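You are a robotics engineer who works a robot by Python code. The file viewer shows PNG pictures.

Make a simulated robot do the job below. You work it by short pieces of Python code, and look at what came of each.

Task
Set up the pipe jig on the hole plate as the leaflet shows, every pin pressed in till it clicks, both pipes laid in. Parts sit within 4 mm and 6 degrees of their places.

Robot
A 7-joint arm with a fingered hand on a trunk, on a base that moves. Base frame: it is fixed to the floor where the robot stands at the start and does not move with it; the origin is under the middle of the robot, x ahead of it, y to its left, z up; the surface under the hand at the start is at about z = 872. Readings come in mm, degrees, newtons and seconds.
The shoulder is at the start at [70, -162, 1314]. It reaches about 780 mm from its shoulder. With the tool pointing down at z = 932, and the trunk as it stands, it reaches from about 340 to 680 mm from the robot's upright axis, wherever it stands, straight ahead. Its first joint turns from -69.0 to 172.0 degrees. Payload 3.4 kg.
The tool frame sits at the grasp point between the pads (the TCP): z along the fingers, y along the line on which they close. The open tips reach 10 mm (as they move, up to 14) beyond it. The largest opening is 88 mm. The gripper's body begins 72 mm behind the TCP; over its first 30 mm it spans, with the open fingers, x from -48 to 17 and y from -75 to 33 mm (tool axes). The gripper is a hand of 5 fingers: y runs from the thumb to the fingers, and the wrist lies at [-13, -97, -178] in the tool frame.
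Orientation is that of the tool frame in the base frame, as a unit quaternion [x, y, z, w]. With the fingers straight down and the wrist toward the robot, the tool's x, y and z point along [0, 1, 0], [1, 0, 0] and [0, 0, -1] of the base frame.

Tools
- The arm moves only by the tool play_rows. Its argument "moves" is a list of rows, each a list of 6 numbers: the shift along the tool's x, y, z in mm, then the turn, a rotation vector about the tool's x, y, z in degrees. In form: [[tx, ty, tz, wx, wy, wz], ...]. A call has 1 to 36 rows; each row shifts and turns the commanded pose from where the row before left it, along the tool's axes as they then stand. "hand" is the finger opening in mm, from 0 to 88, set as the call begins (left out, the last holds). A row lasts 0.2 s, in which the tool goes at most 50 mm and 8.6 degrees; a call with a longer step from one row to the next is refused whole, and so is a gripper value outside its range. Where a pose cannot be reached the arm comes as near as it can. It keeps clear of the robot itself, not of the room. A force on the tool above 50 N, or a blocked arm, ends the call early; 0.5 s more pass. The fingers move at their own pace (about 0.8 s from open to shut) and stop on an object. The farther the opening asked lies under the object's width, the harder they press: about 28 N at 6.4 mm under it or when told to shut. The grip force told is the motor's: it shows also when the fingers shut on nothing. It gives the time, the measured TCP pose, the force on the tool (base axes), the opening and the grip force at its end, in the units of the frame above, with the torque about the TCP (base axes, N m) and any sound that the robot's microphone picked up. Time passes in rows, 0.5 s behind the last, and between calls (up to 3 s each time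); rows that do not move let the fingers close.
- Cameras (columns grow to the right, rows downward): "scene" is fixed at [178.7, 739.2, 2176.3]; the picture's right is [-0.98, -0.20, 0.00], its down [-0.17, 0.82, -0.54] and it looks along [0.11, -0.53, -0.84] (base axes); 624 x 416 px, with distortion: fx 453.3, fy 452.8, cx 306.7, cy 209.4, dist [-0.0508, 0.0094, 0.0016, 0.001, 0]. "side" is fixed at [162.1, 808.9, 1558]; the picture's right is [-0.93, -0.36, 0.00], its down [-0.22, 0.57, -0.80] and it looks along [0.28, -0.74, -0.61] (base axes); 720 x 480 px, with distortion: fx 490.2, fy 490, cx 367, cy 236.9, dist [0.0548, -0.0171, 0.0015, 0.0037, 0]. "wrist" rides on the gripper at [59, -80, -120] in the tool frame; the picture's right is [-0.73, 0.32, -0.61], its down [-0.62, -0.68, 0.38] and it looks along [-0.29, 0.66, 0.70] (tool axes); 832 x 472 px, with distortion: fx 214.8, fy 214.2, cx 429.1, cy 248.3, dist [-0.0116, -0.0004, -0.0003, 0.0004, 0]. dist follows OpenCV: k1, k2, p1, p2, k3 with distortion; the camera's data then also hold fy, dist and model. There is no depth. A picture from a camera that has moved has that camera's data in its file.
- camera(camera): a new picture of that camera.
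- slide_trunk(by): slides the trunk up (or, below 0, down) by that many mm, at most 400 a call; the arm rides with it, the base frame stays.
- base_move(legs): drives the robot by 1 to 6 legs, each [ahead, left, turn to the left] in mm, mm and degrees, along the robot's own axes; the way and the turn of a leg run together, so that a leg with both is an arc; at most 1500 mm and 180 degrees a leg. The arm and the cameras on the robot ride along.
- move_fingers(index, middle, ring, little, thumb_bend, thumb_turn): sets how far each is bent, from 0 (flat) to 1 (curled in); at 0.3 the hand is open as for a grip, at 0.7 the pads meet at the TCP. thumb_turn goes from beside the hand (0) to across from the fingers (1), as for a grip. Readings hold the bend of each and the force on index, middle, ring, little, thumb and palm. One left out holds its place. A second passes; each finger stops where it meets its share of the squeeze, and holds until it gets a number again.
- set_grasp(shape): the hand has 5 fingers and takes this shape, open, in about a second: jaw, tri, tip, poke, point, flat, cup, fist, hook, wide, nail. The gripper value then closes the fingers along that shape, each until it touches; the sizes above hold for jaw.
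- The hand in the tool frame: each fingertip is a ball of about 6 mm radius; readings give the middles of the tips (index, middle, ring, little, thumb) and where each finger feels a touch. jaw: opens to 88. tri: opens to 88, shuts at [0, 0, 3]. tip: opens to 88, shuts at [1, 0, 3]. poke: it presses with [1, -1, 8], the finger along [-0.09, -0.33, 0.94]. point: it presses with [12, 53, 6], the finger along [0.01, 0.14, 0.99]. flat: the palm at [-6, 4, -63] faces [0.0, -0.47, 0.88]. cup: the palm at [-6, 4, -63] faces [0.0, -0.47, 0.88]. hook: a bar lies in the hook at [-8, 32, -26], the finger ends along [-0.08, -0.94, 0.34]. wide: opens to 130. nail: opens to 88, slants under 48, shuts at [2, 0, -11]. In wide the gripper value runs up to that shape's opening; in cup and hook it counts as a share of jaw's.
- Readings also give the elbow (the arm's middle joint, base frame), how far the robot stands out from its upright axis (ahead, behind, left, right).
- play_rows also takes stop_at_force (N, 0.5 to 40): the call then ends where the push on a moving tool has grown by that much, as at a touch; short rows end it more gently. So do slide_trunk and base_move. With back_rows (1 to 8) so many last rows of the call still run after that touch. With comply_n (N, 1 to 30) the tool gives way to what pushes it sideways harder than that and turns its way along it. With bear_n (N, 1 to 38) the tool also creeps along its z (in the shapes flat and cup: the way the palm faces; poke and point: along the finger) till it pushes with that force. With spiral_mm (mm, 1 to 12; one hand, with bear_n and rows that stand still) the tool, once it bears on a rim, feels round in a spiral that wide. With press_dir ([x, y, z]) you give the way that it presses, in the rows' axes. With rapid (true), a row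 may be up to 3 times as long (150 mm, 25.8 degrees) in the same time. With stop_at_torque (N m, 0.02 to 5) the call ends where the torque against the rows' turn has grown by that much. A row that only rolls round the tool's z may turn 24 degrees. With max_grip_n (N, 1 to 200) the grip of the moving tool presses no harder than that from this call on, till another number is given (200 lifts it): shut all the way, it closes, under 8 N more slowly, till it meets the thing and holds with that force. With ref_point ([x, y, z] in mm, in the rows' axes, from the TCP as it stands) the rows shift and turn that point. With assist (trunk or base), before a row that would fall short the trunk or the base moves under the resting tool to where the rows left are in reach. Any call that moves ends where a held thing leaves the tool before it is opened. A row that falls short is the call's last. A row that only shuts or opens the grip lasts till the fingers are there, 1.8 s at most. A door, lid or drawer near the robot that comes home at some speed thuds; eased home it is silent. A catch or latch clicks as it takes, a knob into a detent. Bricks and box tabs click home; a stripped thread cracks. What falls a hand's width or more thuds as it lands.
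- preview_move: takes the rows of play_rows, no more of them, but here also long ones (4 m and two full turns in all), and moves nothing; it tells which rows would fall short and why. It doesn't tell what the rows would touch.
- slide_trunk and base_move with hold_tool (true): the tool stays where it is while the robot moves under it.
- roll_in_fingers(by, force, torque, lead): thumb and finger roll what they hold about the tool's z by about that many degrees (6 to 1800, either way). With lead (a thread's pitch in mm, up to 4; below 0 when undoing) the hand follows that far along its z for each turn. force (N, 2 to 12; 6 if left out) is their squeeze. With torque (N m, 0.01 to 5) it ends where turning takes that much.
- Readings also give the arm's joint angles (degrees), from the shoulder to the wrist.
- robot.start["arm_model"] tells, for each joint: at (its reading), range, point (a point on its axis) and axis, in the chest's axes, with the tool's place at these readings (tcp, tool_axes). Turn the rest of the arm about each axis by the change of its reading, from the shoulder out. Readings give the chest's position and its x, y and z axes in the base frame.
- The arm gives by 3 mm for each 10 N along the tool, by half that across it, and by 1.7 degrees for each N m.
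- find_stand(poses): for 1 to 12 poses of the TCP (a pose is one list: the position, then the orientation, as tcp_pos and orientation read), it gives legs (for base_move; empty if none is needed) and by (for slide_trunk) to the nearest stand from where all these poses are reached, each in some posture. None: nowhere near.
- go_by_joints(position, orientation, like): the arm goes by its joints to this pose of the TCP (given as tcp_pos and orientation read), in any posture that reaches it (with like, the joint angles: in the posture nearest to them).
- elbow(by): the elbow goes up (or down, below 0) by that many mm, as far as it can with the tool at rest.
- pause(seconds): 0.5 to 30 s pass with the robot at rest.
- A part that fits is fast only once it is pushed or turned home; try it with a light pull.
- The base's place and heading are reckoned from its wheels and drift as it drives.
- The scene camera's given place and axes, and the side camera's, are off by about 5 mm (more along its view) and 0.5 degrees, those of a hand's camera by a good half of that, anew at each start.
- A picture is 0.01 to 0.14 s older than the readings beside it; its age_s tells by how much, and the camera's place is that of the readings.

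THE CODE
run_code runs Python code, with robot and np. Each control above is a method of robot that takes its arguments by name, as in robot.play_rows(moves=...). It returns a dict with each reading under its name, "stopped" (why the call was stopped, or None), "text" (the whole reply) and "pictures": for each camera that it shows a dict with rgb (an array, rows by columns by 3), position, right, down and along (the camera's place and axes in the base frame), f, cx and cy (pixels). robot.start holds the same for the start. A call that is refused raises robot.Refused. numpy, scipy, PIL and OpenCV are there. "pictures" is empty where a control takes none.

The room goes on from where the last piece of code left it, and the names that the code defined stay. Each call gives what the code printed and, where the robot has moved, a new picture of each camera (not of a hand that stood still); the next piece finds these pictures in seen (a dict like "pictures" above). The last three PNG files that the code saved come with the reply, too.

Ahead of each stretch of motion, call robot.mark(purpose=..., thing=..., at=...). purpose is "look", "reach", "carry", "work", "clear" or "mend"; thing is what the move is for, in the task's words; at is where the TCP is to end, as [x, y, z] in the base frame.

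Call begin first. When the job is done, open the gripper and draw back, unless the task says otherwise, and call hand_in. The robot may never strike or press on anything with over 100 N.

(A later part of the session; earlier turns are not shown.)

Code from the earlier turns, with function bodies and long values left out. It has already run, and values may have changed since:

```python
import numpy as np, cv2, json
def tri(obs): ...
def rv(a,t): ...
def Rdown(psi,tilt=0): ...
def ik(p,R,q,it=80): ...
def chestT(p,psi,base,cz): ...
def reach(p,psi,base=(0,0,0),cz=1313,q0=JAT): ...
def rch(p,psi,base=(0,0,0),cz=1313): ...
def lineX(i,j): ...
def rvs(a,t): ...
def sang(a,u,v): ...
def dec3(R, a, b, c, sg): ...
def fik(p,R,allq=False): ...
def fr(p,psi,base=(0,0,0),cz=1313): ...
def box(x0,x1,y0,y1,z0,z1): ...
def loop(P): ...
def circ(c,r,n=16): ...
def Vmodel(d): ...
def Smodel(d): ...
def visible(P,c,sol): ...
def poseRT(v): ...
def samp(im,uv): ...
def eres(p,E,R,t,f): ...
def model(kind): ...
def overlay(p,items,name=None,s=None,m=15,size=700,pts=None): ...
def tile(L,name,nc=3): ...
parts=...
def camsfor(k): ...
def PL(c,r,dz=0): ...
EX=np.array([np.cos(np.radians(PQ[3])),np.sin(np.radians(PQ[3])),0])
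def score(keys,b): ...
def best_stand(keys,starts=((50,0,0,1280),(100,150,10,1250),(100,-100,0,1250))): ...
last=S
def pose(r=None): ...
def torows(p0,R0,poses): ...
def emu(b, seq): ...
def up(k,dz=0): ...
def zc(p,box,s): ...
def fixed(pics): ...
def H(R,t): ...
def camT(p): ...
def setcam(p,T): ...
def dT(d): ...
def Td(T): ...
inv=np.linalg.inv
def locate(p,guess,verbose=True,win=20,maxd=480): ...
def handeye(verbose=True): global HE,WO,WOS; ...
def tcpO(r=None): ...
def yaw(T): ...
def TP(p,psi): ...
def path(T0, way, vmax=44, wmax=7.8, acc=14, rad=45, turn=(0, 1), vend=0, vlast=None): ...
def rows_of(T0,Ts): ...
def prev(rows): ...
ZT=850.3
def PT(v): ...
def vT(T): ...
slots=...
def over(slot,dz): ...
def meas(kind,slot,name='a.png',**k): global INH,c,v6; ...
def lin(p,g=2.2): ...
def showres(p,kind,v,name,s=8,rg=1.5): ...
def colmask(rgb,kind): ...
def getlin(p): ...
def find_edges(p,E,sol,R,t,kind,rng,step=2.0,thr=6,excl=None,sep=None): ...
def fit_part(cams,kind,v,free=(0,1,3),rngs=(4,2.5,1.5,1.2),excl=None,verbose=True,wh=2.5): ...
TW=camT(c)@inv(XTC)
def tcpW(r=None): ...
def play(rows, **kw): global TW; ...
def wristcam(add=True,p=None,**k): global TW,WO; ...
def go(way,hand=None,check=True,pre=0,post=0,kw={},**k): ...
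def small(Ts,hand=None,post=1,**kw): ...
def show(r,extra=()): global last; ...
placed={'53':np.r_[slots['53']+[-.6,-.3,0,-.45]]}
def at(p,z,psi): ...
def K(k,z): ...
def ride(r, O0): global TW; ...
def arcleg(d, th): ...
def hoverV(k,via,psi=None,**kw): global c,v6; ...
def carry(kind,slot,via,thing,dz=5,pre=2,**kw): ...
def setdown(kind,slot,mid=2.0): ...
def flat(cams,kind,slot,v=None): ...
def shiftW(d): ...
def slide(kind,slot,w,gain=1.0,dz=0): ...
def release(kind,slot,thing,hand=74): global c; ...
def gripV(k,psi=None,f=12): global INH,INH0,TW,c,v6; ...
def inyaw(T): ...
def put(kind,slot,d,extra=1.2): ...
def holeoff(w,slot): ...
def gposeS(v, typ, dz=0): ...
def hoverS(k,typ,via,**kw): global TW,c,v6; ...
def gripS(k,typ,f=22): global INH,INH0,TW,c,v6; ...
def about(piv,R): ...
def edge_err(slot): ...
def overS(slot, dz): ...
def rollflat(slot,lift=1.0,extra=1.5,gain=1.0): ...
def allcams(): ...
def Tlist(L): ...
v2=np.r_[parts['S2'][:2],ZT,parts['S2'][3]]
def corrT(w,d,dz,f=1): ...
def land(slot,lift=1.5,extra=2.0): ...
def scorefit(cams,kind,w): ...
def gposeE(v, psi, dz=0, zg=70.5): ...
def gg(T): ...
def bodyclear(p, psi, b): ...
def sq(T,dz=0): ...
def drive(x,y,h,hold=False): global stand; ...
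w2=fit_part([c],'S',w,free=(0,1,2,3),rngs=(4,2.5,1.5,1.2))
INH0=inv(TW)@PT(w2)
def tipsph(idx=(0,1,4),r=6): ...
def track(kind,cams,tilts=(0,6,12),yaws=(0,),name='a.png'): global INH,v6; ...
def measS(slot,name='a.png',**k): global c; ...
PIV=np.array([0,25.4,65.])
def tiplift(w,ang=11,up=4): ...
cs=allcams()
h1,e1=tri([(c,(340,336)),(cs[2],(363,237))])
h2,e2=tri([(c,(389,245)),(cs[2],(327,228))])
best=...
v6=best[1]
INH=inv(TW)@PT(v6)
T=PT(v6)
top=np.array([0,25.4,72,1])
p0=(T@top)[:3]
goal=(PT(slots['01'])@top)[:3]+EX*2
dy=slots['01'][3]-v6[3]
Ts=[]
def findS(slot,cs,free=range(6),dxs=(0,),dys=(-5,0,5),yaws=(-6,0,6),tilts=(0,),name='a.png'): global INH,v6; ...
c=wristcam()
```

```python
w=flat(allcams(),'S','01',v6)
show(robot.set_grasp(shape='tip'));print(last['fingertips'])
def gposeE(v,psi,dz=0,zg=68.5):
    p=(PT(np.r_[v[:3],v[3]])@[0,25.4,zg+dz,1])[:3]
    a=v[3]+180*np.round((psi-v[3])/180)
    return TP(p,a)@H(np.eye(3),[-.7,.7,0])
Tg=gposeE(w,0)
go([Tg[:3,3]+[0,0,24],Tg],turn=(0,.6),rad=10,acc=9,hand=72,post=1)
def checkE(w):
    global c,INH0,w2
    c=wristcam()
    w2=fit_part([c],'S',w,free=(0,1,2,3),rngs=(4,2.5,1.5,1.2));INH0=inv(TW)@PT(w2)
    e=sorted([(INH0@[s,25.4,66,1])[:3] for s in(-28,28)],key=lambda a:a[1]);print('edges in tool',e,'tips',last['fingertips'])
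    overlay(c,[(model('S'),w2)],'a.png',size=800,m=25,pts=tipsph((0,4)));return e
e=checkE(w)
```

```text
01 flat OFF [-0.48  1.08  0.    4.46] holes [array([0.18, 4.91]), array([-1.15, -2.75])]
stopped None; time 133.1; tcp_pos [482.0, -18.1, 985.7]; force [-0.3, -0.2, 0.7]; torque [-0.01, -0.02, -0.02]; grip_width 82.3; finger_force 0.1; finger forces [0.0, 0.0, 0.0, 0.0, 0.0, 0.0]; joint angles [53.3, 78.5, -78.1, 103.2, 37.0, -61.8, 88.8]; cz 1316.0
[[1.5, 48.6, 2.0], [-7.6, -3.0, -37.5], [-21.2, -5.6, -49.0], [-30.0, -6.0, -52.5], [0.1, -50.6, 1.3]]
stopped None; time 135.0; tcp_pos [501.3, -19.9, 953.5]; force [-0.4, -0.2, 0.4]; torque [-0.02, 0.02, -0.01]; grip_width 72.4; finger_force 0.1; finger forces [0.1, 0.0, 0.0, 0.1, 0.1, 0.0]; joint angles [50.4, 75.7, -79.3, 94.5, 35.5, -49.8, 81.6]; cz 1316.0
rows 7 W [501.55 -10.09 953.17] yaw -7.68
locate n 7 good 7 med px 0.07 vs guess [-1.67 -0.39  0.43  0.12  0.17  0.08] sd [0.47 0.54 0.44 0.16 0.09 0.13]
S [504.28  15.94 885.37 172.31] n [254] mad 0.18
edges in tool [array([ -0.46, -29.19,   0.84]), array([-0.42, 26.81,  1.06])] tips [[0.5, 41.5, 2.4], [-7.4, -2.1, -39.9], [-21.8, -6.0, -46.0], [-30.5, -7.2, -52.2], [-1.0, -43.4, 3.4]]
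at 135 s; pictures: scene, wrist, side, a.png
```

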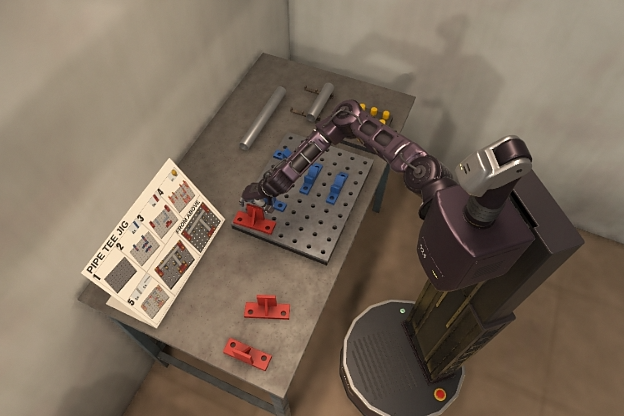

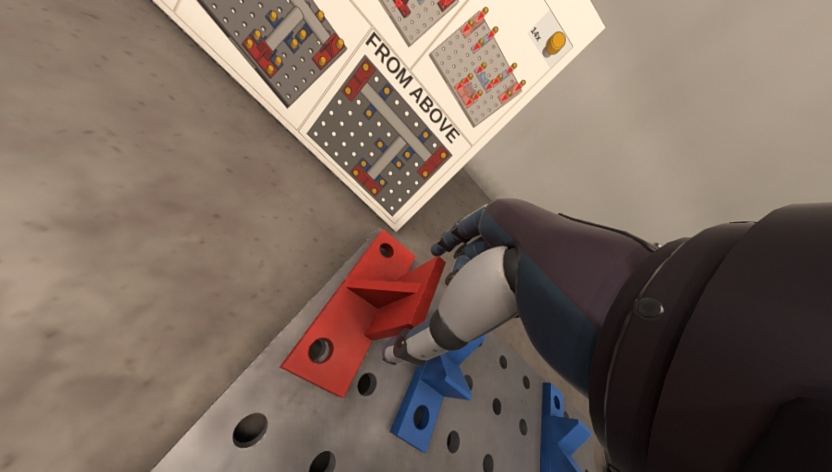

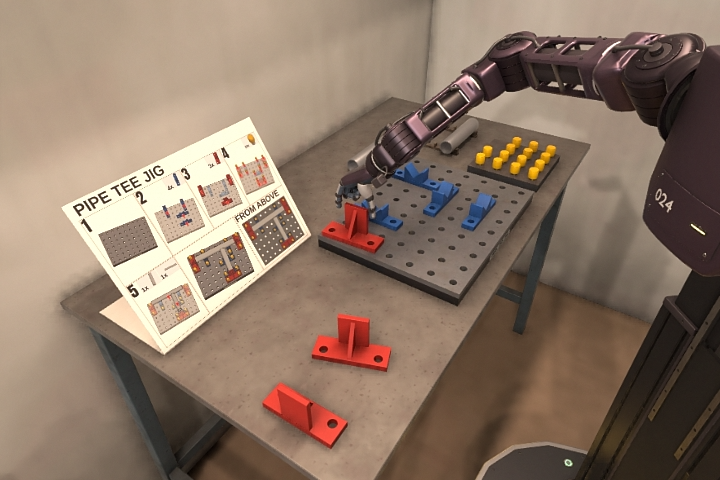

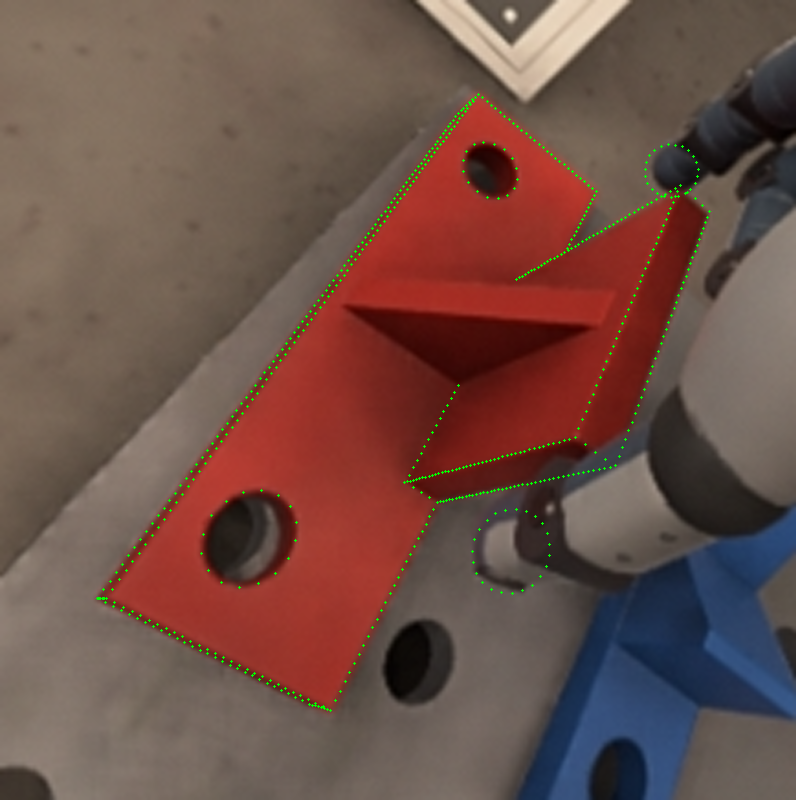

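```python
play([[0]*6]*5,hand=0,max_grip_n=13)
print(last['fingertips'])
c=wristcam();track('S',allcams(),tilts=(0,));d,w=edge_err('01')
```

```text
stopped None; time 137.0; tcp_pos [501.6, -20.0, 953.4]; force [1.0, -0.3, -0.5]; torque [-0.01, -0.02, 0.0]; grip_width 50.5; finger_force 12.6; finger forces [12.8, 0.1, 0.1, 0.0, 12.3, 0.0]; joint angles [50.4, 75.7, -79.3, 94.5, 35.5, -49.8, 81.6]; cz 1316.0
  * mean force [0.27, -0.05, -0.09]
  * touch [[0.1, 26.2, 3.6], None, None, None, [-0.1, -29.8, 3.1]]
[[0.1, 28.9, 2.9], [-6.7, -2.9, -46.6], [-21.1, -6.2, -51.4], [-30.1, -6.2, -57.6], [-0.2, -34.1, 2.4]]
locate n 7 good 7 med px 0.07 vs guess [ 0.01 -0.    0.12  0.02  0.06  0.02] sd [0.46 0.54 0.44 0.16 0.09 0.12]
track (np.int64(863), array([504.53,  16.  , 884.61, 172.42,  -0.67,   0.25]), 0, 0) pivot in hand [-0.99 -1.37  3.04] inyaw 0.1
edge OFF [-0.3   1.2   0.11  4.56] roll -0.7 pitch 0.2
at 137 s; pictures: scene, wrist, side, a.png
```

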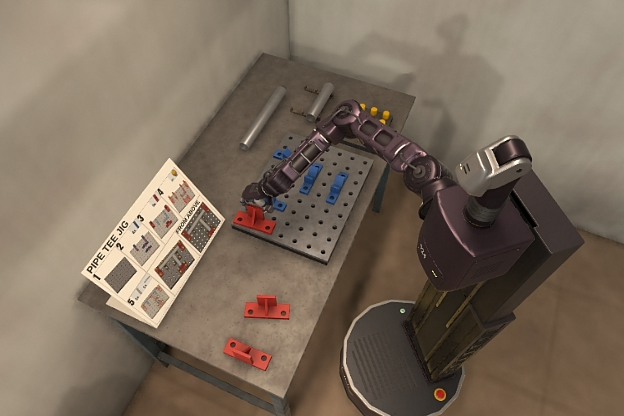

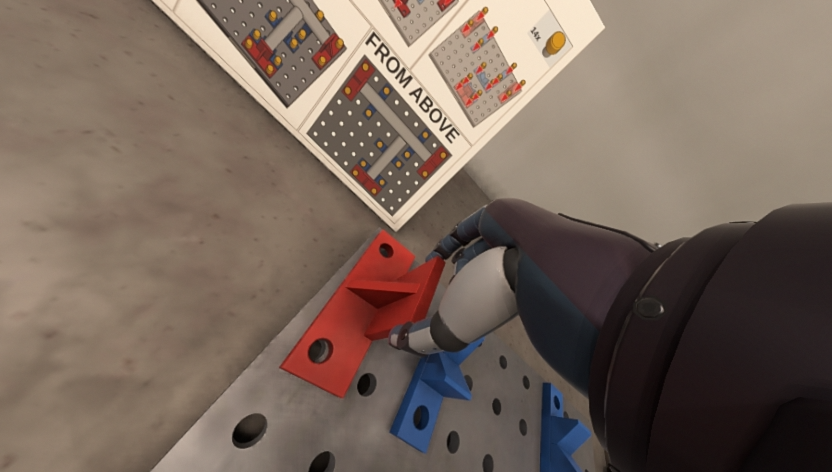

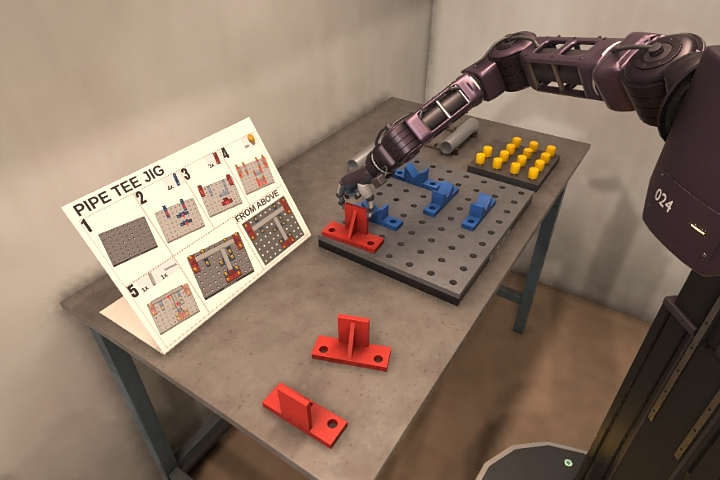

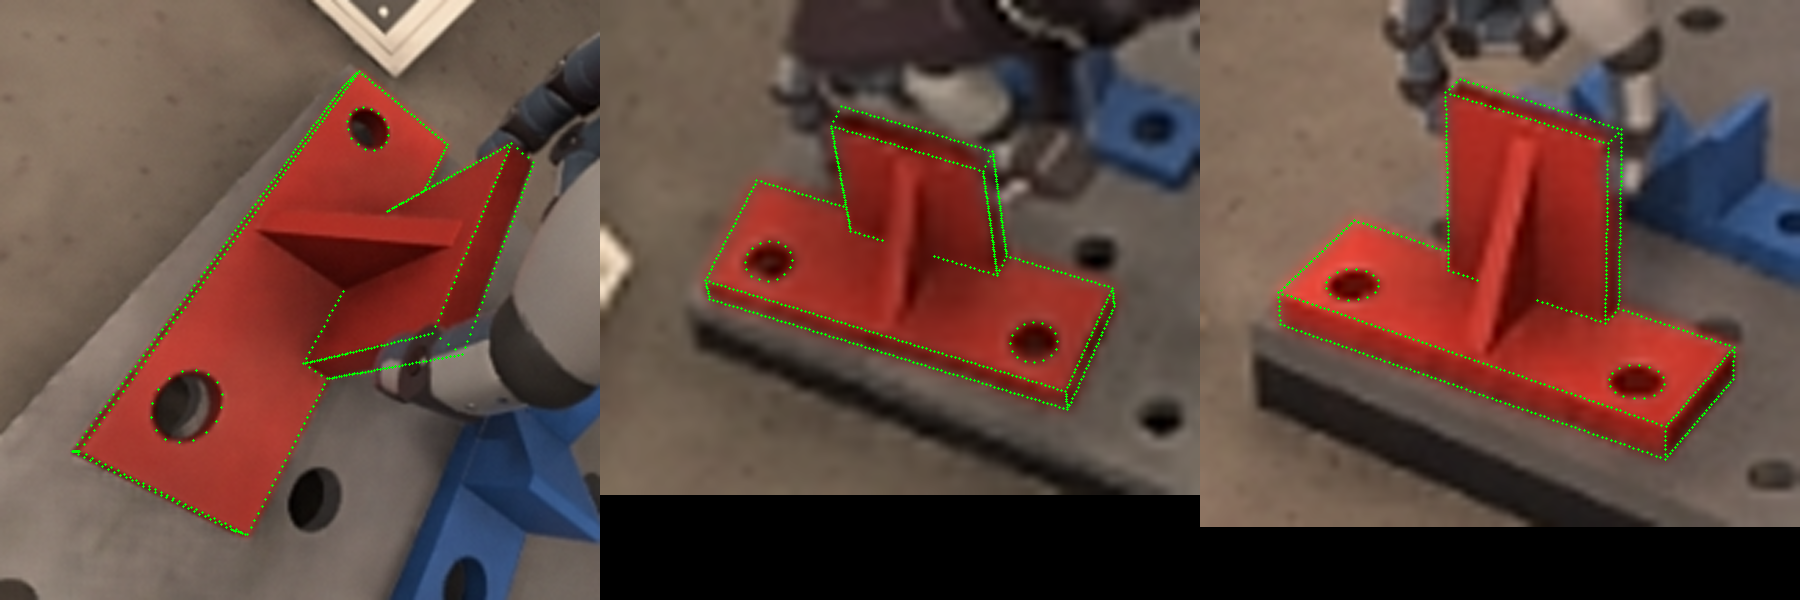

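```python
def stepT(w,d,dz,f=1,gy=1): return PT(np.r_[w[:2]-f*d[:2],w[2]+dz,w[3]-f*gy*d[3]])@inv(PT(w[:4]))@TW
small([stepT(w,d,2,0),stepT(w,d,3.8,.1),stepT(w,d,4,.55),stepT(w,d,4,1)],post=1)
d=measS('01',tilts=(0,4),yaws=(0,3));print(last['fingertips'])
```

```text
stopped None; time 138.2; tcp_pos [498.9, -21.7, 956.3]; force [-0.7, 0.6, -6.9]; torque [0.0, -0.02, 0.03]; grip_width 51.0; finger_force 12.7; finger forces [11.9, 0.0, 0.0, 0.0, 12.5, 0.0]; joint angles [50.3, 75.6, -78.6, 95.7, 35.0, -53.9, 85.6]; cz 1316.7
  * touch [[0.6, 26.3, 2.3], None, None, None, [0.6, -29.1, 3.4]]
locate n 8 good 8 med px 0.07 vs guess [ 0.12  0.75  1.19 -0.03 -0.22 -0.08] sd [0.5  0.45 0.38 0.13 0.08 0.11]
track (np.int64(780), array([503.65,  11.7 , 884.98, 168.74,   1.54,   0.29]), 0, 0) pivot in hand [-1.2  -1.61  4.34] inyaw 0.9
edge OFF [-1.18 -3.1  -0.1   0.89] roll 1.5 pitch 0.3
[[0.1, 28.9, 2.9], [-6.5, -2.1, -48.9], [-21.4, -3.8, -54.4], [-30.8, -5.1, -59.2], [-0.2, -34.1, 2.4]]
at 138 s; pictures: scene, wrist, side, a.png
```

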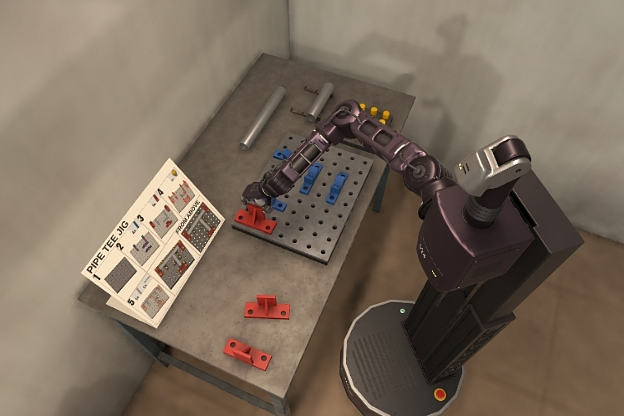

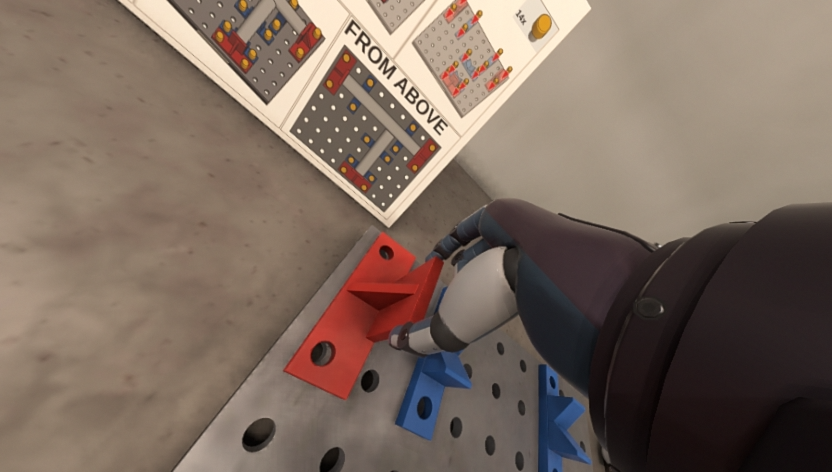

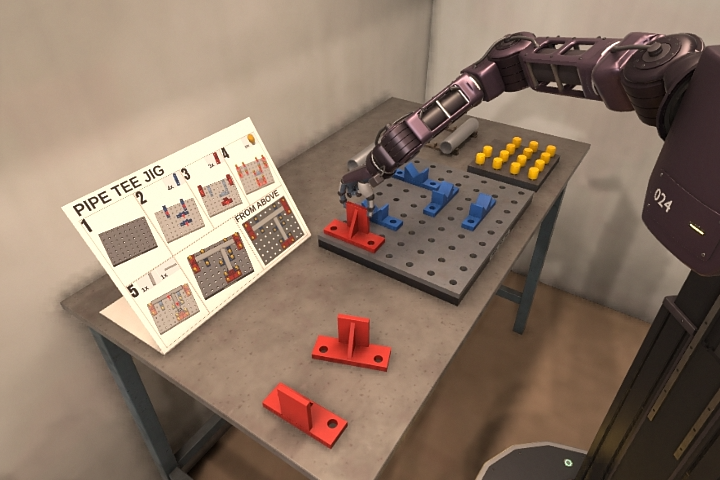

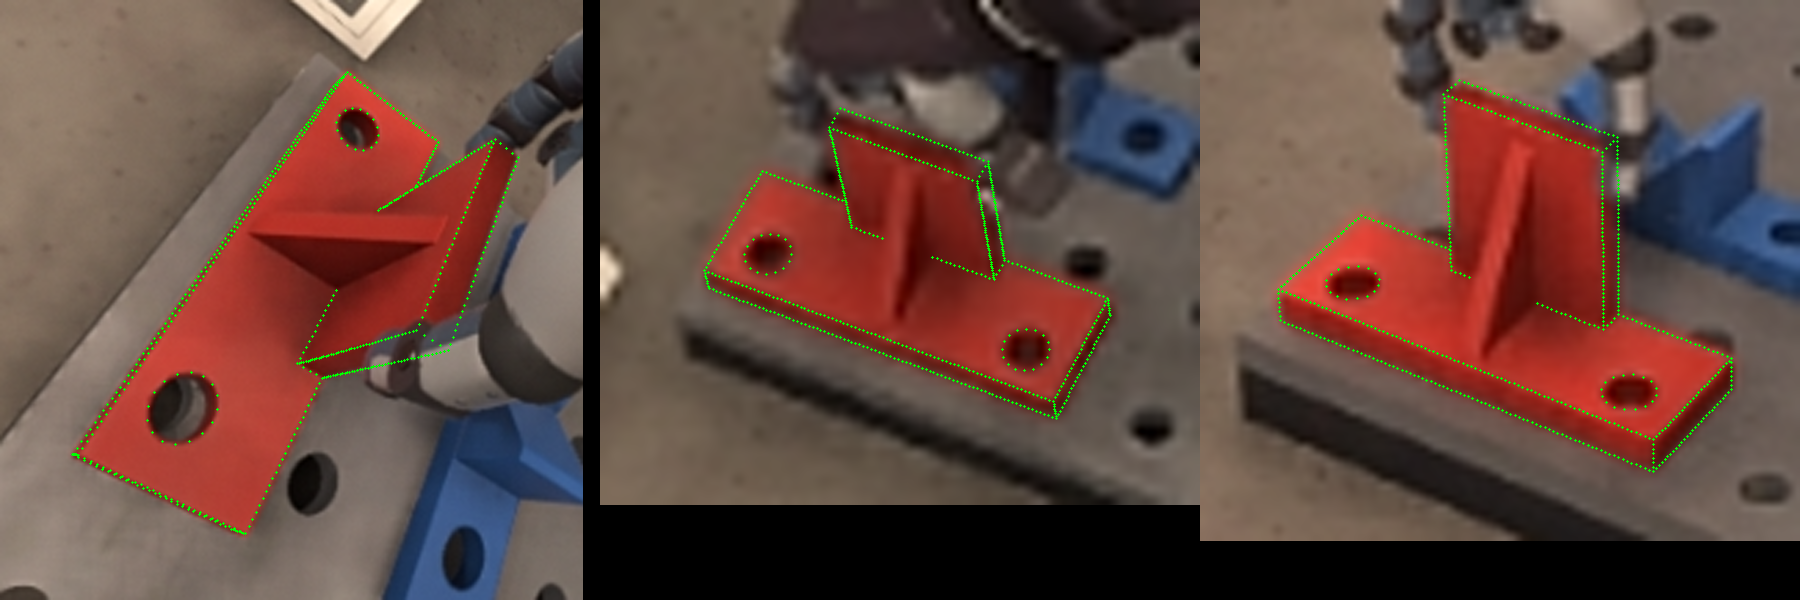

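```python
def seat(slot,down=0.5,gy=1.0,n=3):
    T=PT(v6);p0=(T@np.r_[PIV,1])[:3];goal=(PT(slots[slot])@np.r_[PIV,1])[:3]
    ex=T[:3,0];dy=(slots[slot][3]-np.degrees(np.arctan2(ex[1],ex[0]))+180)%360-180
    sh=goal-p0-[0,0,down];print('seat',sh,dy)
    small([H(np.eye(3),sh*f)@about(p0,rv([0,0,1],np.radians(dy*gy*f)))@TW for f in np.linspace(0,1,n+1)[1:]],post=1)
    return measS(slot,tilts=(0,),yaws=(0,2))
d=seat('01',down=.7,gy=1.1);w=flat(allcams(),'S','01')
```

```text
seat [ 0.78  1.38 -1.66] -0.8863295705652661
stopped None; time 139.4; tcp_pos [499.3, -20.2, 954.1]; force [-0.3, -0.5, -4.3]; torque [0.0, -0.02, 0.03]; grip_width 50.7; finger_force 12.6; finger forces [12.2, 0.1, 0.0, 0.0, 12.4, 0.0]; joint angles [50.2, 75.0, -78.4, 95.4, 34.8, -54.7, 86.7]; cz 1316.7
  * touch [[0.0, 26.4, 3.0], None, None, None, [0.4, -30.7, 3.1]]
locate n 9 good 9 med px 0.08 vs guess [-0.25  0.69 -0.44 -0.02 -0.04 -0.01] sd [0.44 0.37 0.3  0.1  0.08 0.09]
track (np.int64(862), array([504.26,  15.21, 884.9 , 167.27,  -0.39,   0.01]), 0, 0) pivot in hand [-1.28 -1.61  3.41] inyaw 0.4
edge OFF [-0.57  0.42  0.33 -0.59] roll -0.4 pitch 0.0
01 flat OFF [-0.56  0.22  0.   -0.63] holes [array([-0.68, -0.32]), array([-0.44,  0.75])]
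at 139 s; pictures: scene, wrist, side, a.png
```

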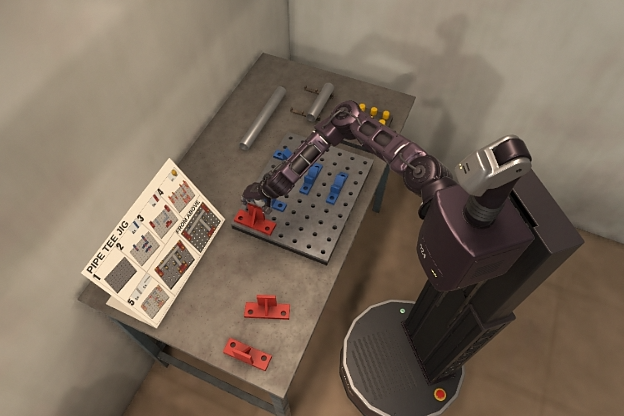

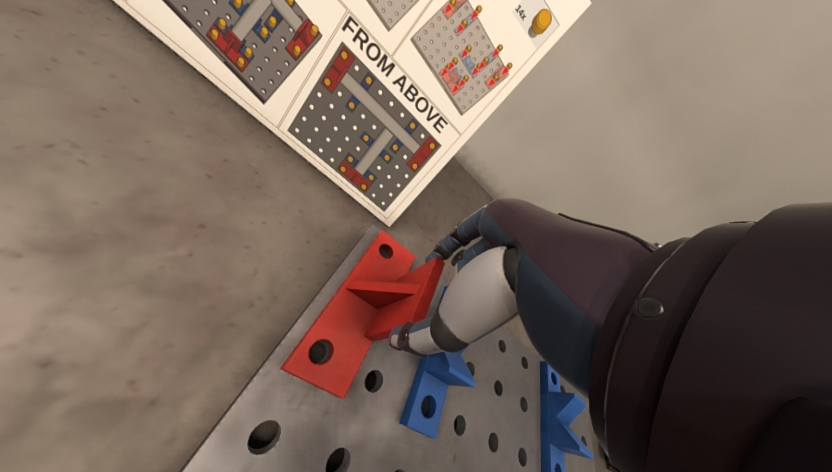

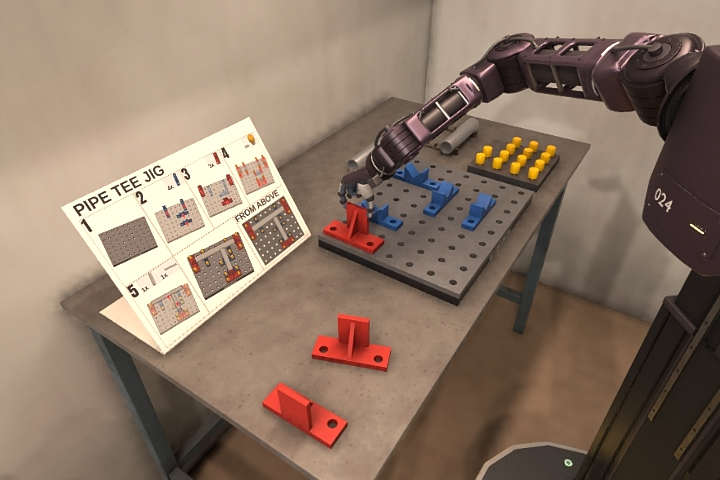

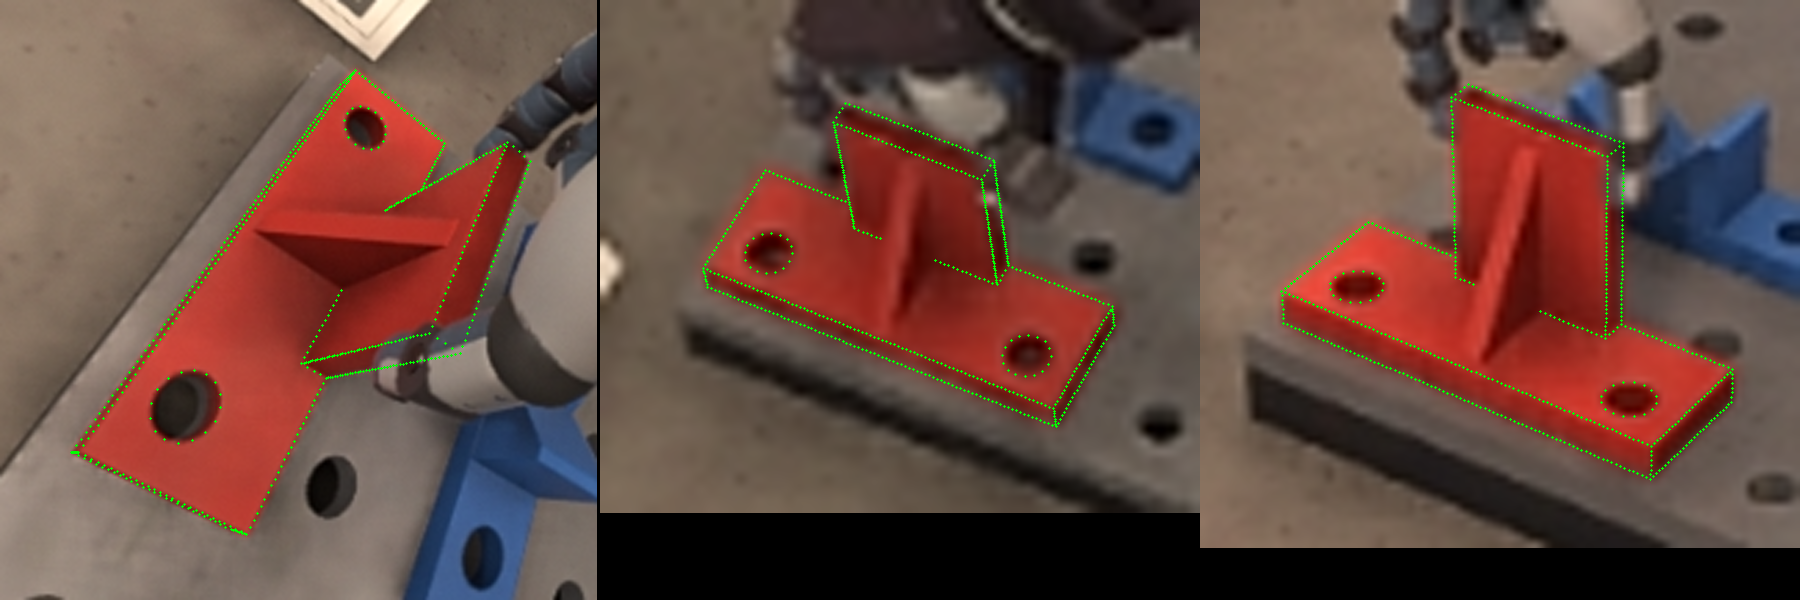

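```python
d=w-slots['01']
small([stepT(w,d,-.3,.9),stepT(w,d,-1.5,.9)],post=0)
play([[0]*6]*2,hand=0,max_grip_n=4)
release('S','01','end stop',hand=72)
placed['01']=flat(allcams(),'S','01')
```

```text
stopped None; time 139.9; tcp_pos [499.9, -19.2, 952.8]; force [-0.3, -0.4, -1.8]; torque [-0.02, 0.0, 0.01]; grip_width 50.5; finger_force 12.6; finger forces [12.0, 0.0, 0.0, 0.1, 13.1, 0.0]; joint angles [50.2, 74.7, -78.5, 95.1, 34.6, -54.6, 85.9]; cz 1317.9
  * touch [[0.4, 25.7, 2.4], None, None, None, [0.7, -31.2, 3.5]]
stopped None; time 140.7; tcp_pos [500.2, -19.4, 952.8]; force [0.1, -0.7, -2.2]; torque [0.04, 0.0, 0.0]; grip_width 50.5; finger_force 5.3; finger forces [5.5, 0.0, 0.0, 0.0, 5.6, 0.1]; joint angles [50.2, 74.8, -78.5, 95.1, 34.6, -54.6, 86.0]; cz 1317.9
  * mean force [-0.37, -0.54, -1.83]
  * touch [[0.6, 24.8, 2.7], None, None, None, [0.2, -31.4, 2.5]]
stopped None; time 142.0; tcp_pos [499.8, -19.4, 953.2]; force [0.1, -0.1, 0.0]; torque [-0.01, -0.02, 0.01]; grip_width 72.8; finger_force 0.1; finger forces [0.0, 0.1, 0.0, 0.0, 0.0, 0.0]; joint angles [50.2, 74.8, -78.5, 95.1, 34.7, -54.6, 86.0]; cz 1317.9
  * mean force [0.16, 0.03, -0.5]
locate n 8 good 8 med px 0.07 vs guess [-0.6  -0.7  -1.39 -0.04  0.43 -0.19] sd [0.47 0.45 0.36 0.12 0.08 0.11]
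01 flat OFF [ 0.13  0.94  0.   -0.85] holes [array([-0.03,  0.22]), array([0.29, 1.66])]
01 flat OFF [ 0.09  1.01  0.   -0.85] holes [array([-0.07,  0.28]), array([0.25, 1.73])]
at 142 s; pictures: scene, wrist, side
```

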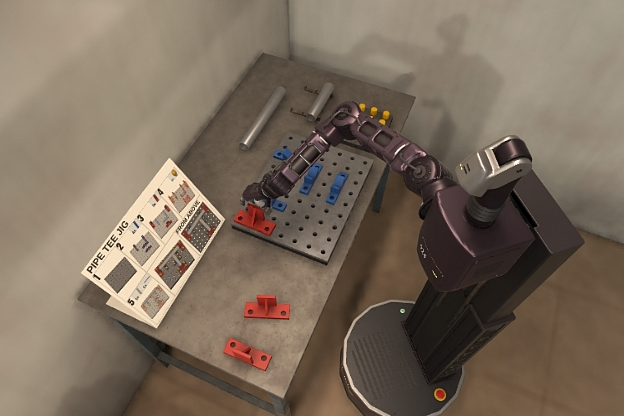

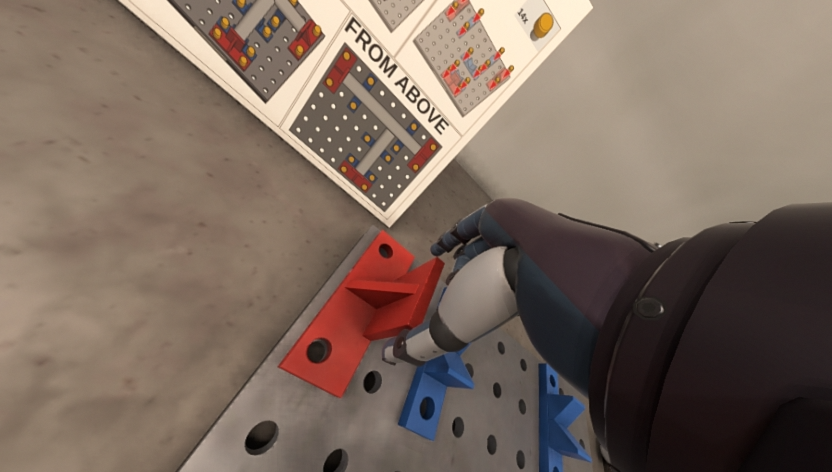

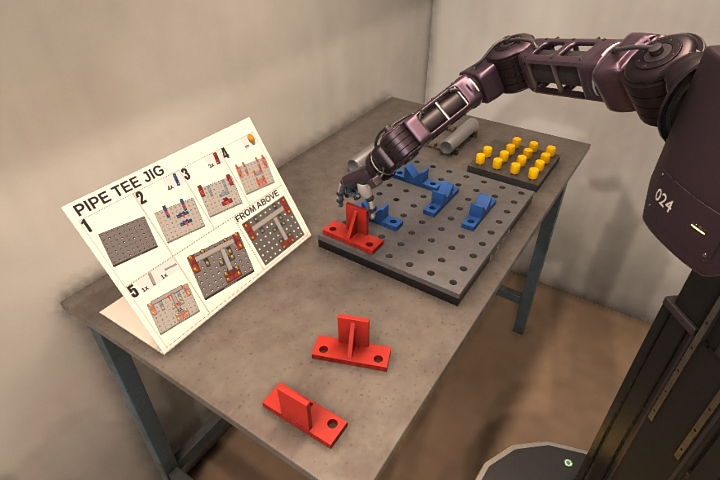

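```python
def hoverE(k,psi,via,**kw):
    global c,v6,TW,vk
    vk=v=np.r_[parts[k][:2],ZT,parts[k][3]]
    robot.mark(purpose='reach',thing='end stop',at=gposeE(v,psi)[:3,3].round().tolist())
    go(via+[gposeE(v,psi,24)],**kw)
    c=wristcam()
    v6=fit_part([c],'S',v,free=(0,1,2,3),rngs=(6,4,3,2,1.5,1.2));print('vs first',v6-v,scorefit([c],'S',v6))
    overlay(c,[(model('S'),v6)],'b.png',size=600,m=30)
def downE(k,psi):
    global TW
    TW=PT(vk)@inv(PT(np.r_[v6[:3],vk[3]]))@TW
    Tg=gposeE(vk,psi)
    go([Tg[:3,3]+[0,0,16],Tg],turn=(0,.5),rad=8,acc=8,post=1)
    return checkE(vk)
p=gposeE(v2,0)[:3,3]
hoverE('S2',0,[TW[:3,3]+[0,0,36],[p[0]+2,p[1]-5,985]],turn=(.15,.85),rad=25)
if np.abs((v6-vk)[:3]).max()<6: e=downE('S2',0)
```

```text
stopped None; time 144.9; tcp_pos [399.7, 258.3, 944.5]; force [0.4, 0.7, -0.4]; torque [0.0, 0.01, 0.02]; grip_width 72.8; finger_force 0.1; finger forces [0.0, 0.0, 0.1, 0.0, 0.0, 0.0]; joint angles [63.6, 42.8, -95.1, 105.6, 25.9, -75.8, 98.2]; cz 1318.8
rows 12 W [395.51 267.63 942.8 ] yaw 8.87
locate: only 1 holes
S [391.75 293.16 849.85 189.16] n [273] mad 0.17
vs first [ 0.96 -0.15 -0.45  0.29] 251
stopped None; time 146.2; tcp_pos [399.3, 256.6, 919.8]; force [0.2, -0.1, 0.3]; torque [-0.01, -0.04, -0.01]; grip_width 72.8; finger_force 0.1; finger forces [0.0, 0.0, 0.0, 0.0, 0.1, 0.1]; joint angles [60.8, 41.5, -95.5, 101.9, 23.3, -73.0, 98.8]; cz 1318.8
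rows 5 W [395.51 267.63 918.8 ] yaw 8.87
locate: only 1 holes
S [390.61 293.58 850.5  189.18] n [258] mad 0.18
edges in tool [array([  0.85, -28.7 ,   2.3 ]), array([ 1.14, 27.3 ,  2.3 ])] tips [[0.4, 42.0, 3.3], [-6.6, -3.3, -40.2], [-21.1, -6.7, -46.1], [-31.3, -7.6, -52.3], [0.0, -43.0, 3.4]]
at 146 s; pictures: scene, wrist, side, b.png, a.png
```

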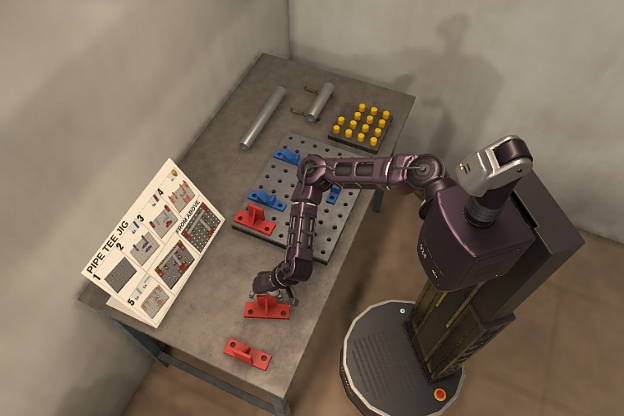

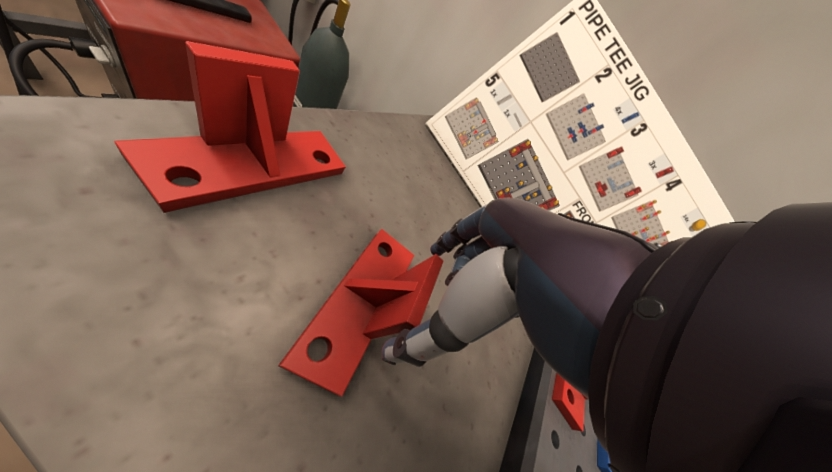

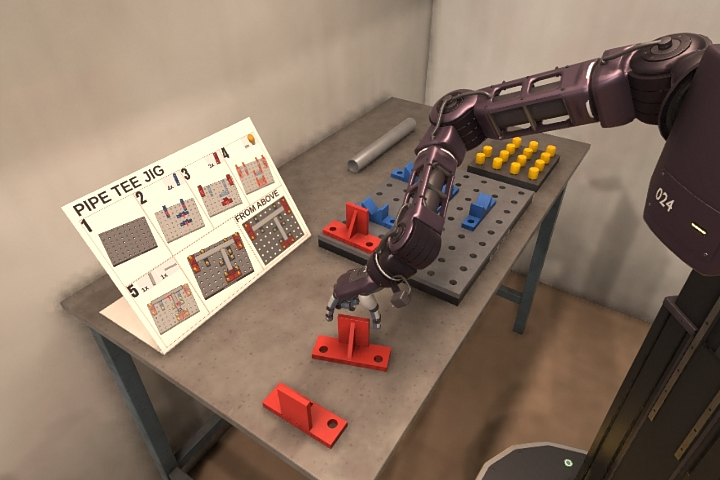

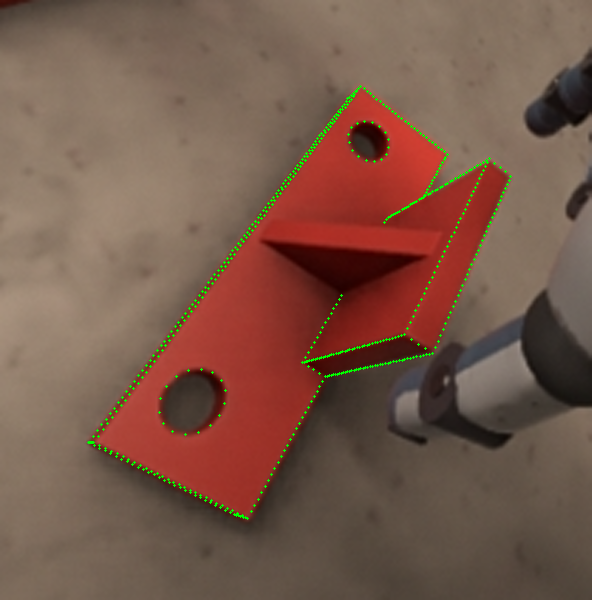

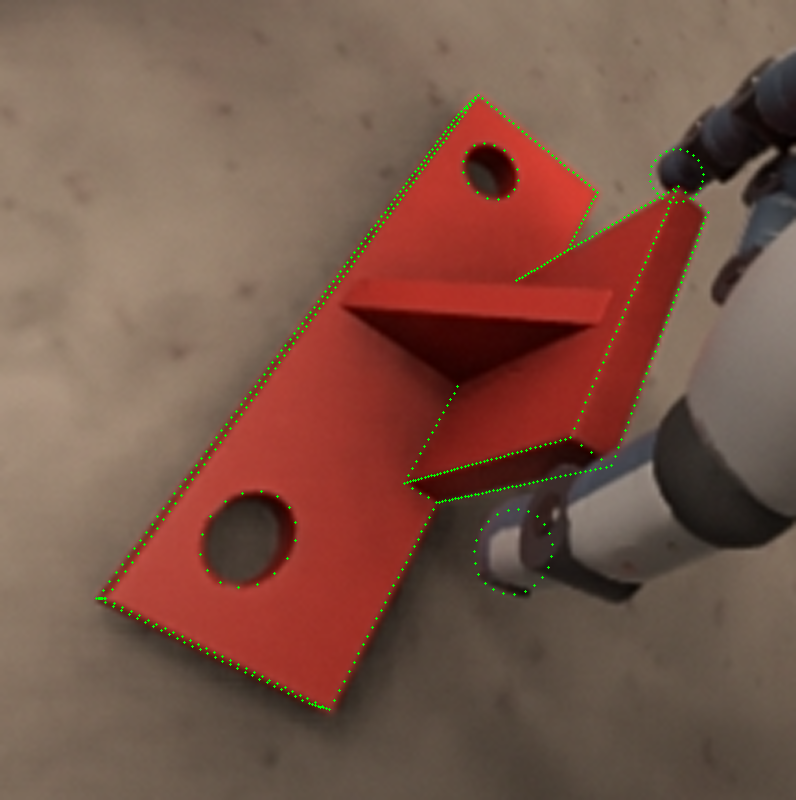

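```python
play([[0]*6]*5,hand=0,max_grip_n=16)
print(last['fingertips'])
if 44<last['grip_width']<56 and min(last['finger forces'][0],last['finger forces'][4])>11:
    robot.mark(purpose='carry',thing='end stop',at=gposeE(slots['56'],80)[:3,3].round().tolist())
    Ts=tiplift(vk,ang=12,up=5);Ts+=[H(np.eye(3),[0,0,z])@Ts[-1] for z in(5,8)]
    small(Ts,post=2)
    c=wristcam(verbose=False);track('S',[c],tilts=(6,12));print(last['fingertips'])
```

```text
stopped None; time 149.2; tcp_pos [399.0, 256.9, 920.1]; force [0.2, 1.8, -0.7]; torque [0.0, 0.02, 0.04]; grip_width 49.5; finger_force 15.9; finger forces [15.2, 0.0, 0.0, 0.1, 15.2, 0.0]; joint angles [60.9, 41.6, -95.5, 102.0, 23.3, -73.0, 98.7]; cz 1318.7
  * mean force [-0.37, 0.03, -0.05]
  * touch [[0.1, 26.9, 3.4], None, None, None, [0.0, -28.4, 2.3]]
[[-0.5, 30.0, 2.9], [-7.4, -2.1, -49.4], [-21.0, -5.6, -54.3], [-30.5, -5.8, -57.9], [-0.9, -32.4, 2.6]]
stopped None; time 151.8; tcp_pos [398.9, 271.9, 943.9]; force [-0.4, 0.3, -8.6]; torque [-0.01, -0.03, 0.01]; grip_width 49.5; finger_force 16.1; finger forces [15.2, 0.0, 0.1, 0.0, 15.1, 0.0]; joint angles [64.4, 40.7, -95.4, 104.7, 26.5, -76.9, 98.6]; cz 1316.8
  * mean force [-0.12, -0.12, -8.23]
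  * touch [[-0.1, 27.1, 4.2], None, None, None, [-0.5, -30.0, 2.4]]
track (np.int64(255), array([ 390.08,  293.23,  869.36, -169.86,   11.34,   -0.99]), 12, 0) pivot in hand [-0.36 -0.03  4.2 ] inyaw 1.0
[[-0.4, 30.3, 4.4], [-7.4, -2.1, -49.4], [-21.2, -4.4, -55.3], [-30.8, -4.2, -59.2], [-1.3, -32.8, 3.0]]
at 152 s; pictures: scene, wrist, side, a.png
```

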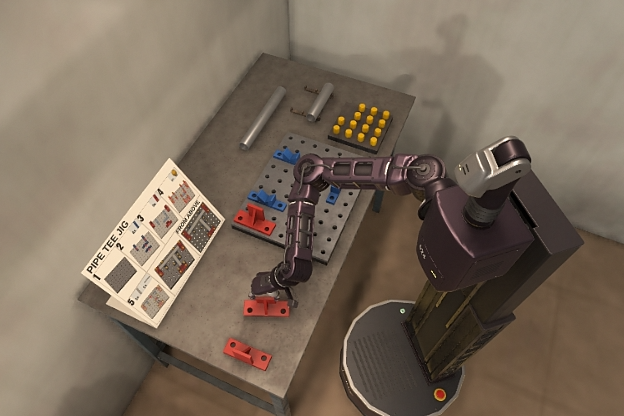

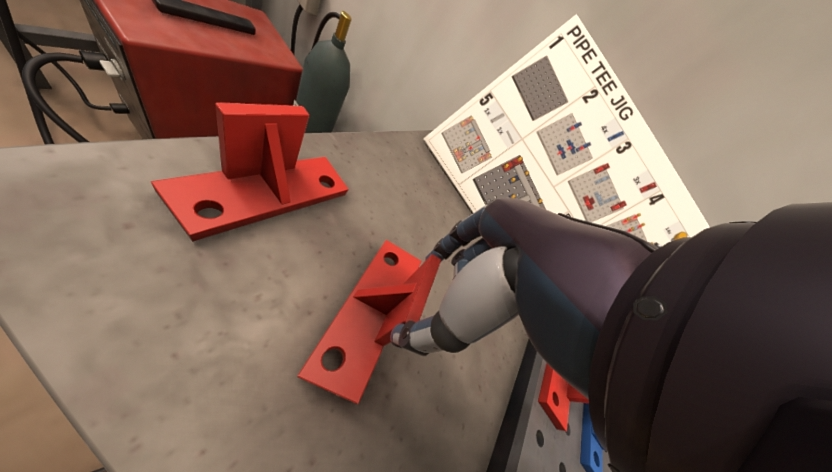

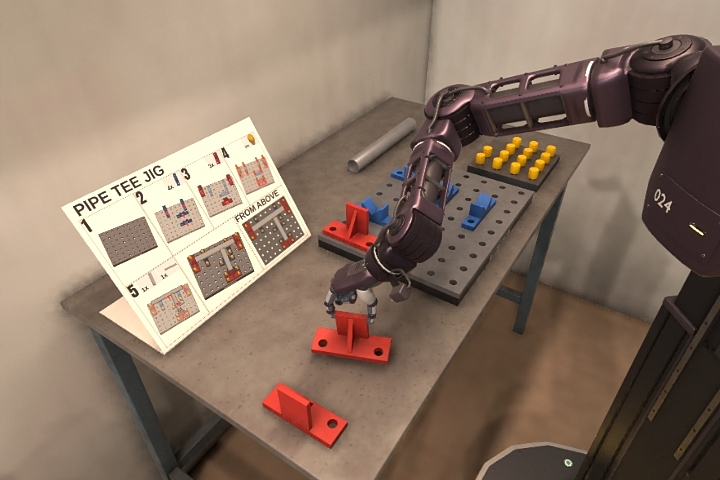

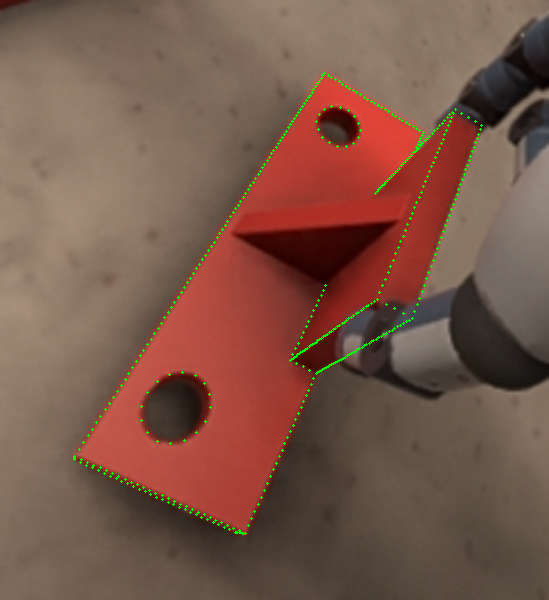

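```python
Tg=H(np.eye(3),-4*EX)@overS('56',8)
print(Tg[:3,3],yaw(Tg))
go([TW[:3,3]+[-8,-12,52],[310,40,1022],Tg[:3,3]+[0,0,48],Tg],turn=(.15,.8),rad=40,vmax=30,acc=5,post=2)
d=measS('56',tilts=(8,12));print(last['fingertips'])
```

```text
edge OFF [182.23 469.98 -18.26 -67.91] roll 11.3 pitch -1.0
[ 215.41 -177.4   968.54] 76.78501277795263
stopped stopped in row 9: the held thing left the tool; the commanded pose is now the measured one; time 154.0; tcp_pos [364.9, 186.9, 1008.5]; force [-0.2, -0.3, -0.5]; torque [-0.02, 0.01, 0.02]; grip_width 8.0; finger_force 0.1; finger forces [0.0, 0.0, 0.0, 0.0, 0.1, 0.0]; joint angles [80.4, 60.2, -109.6, 128.6, 28.9, -73.9, 99.9]; cz 1318.8
  * stopped in row 9 the held thing left the tool; the commanded pose is now the measured one
  (pose from readings) [145.82 371.55  39.34]
rows 28 W [ 361.23  194.15 1007.88] yaw 14.17
locate n 7 good 7 med px 0.09 vs guess [-0.44  0.4   1.01  0.06  0.07  0.02] sd [0.84 0.96 1.04 0.18 0.15 0.12]
track (np.int64(136), array([ 352.39,  211.65,  936.01, -163.18,    9.11,    0.83]), 8, 0) pivot in hand [ 4.56 -5.02  2.66] inyaw 2.3
edge OFF [144.62 388.52  48.97 -60.91] roll 9.1 pitch 0.8
[[-0.1, 9.5, 3.9], [-7.4, -3.7, -38.6], [-20.8, -6.4, -47.0], [-30.9, -7.1, -51.8], [0.1, -11.8, 2.8]]
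at 154 s; pictures: scene, wrist, side, a.png
```

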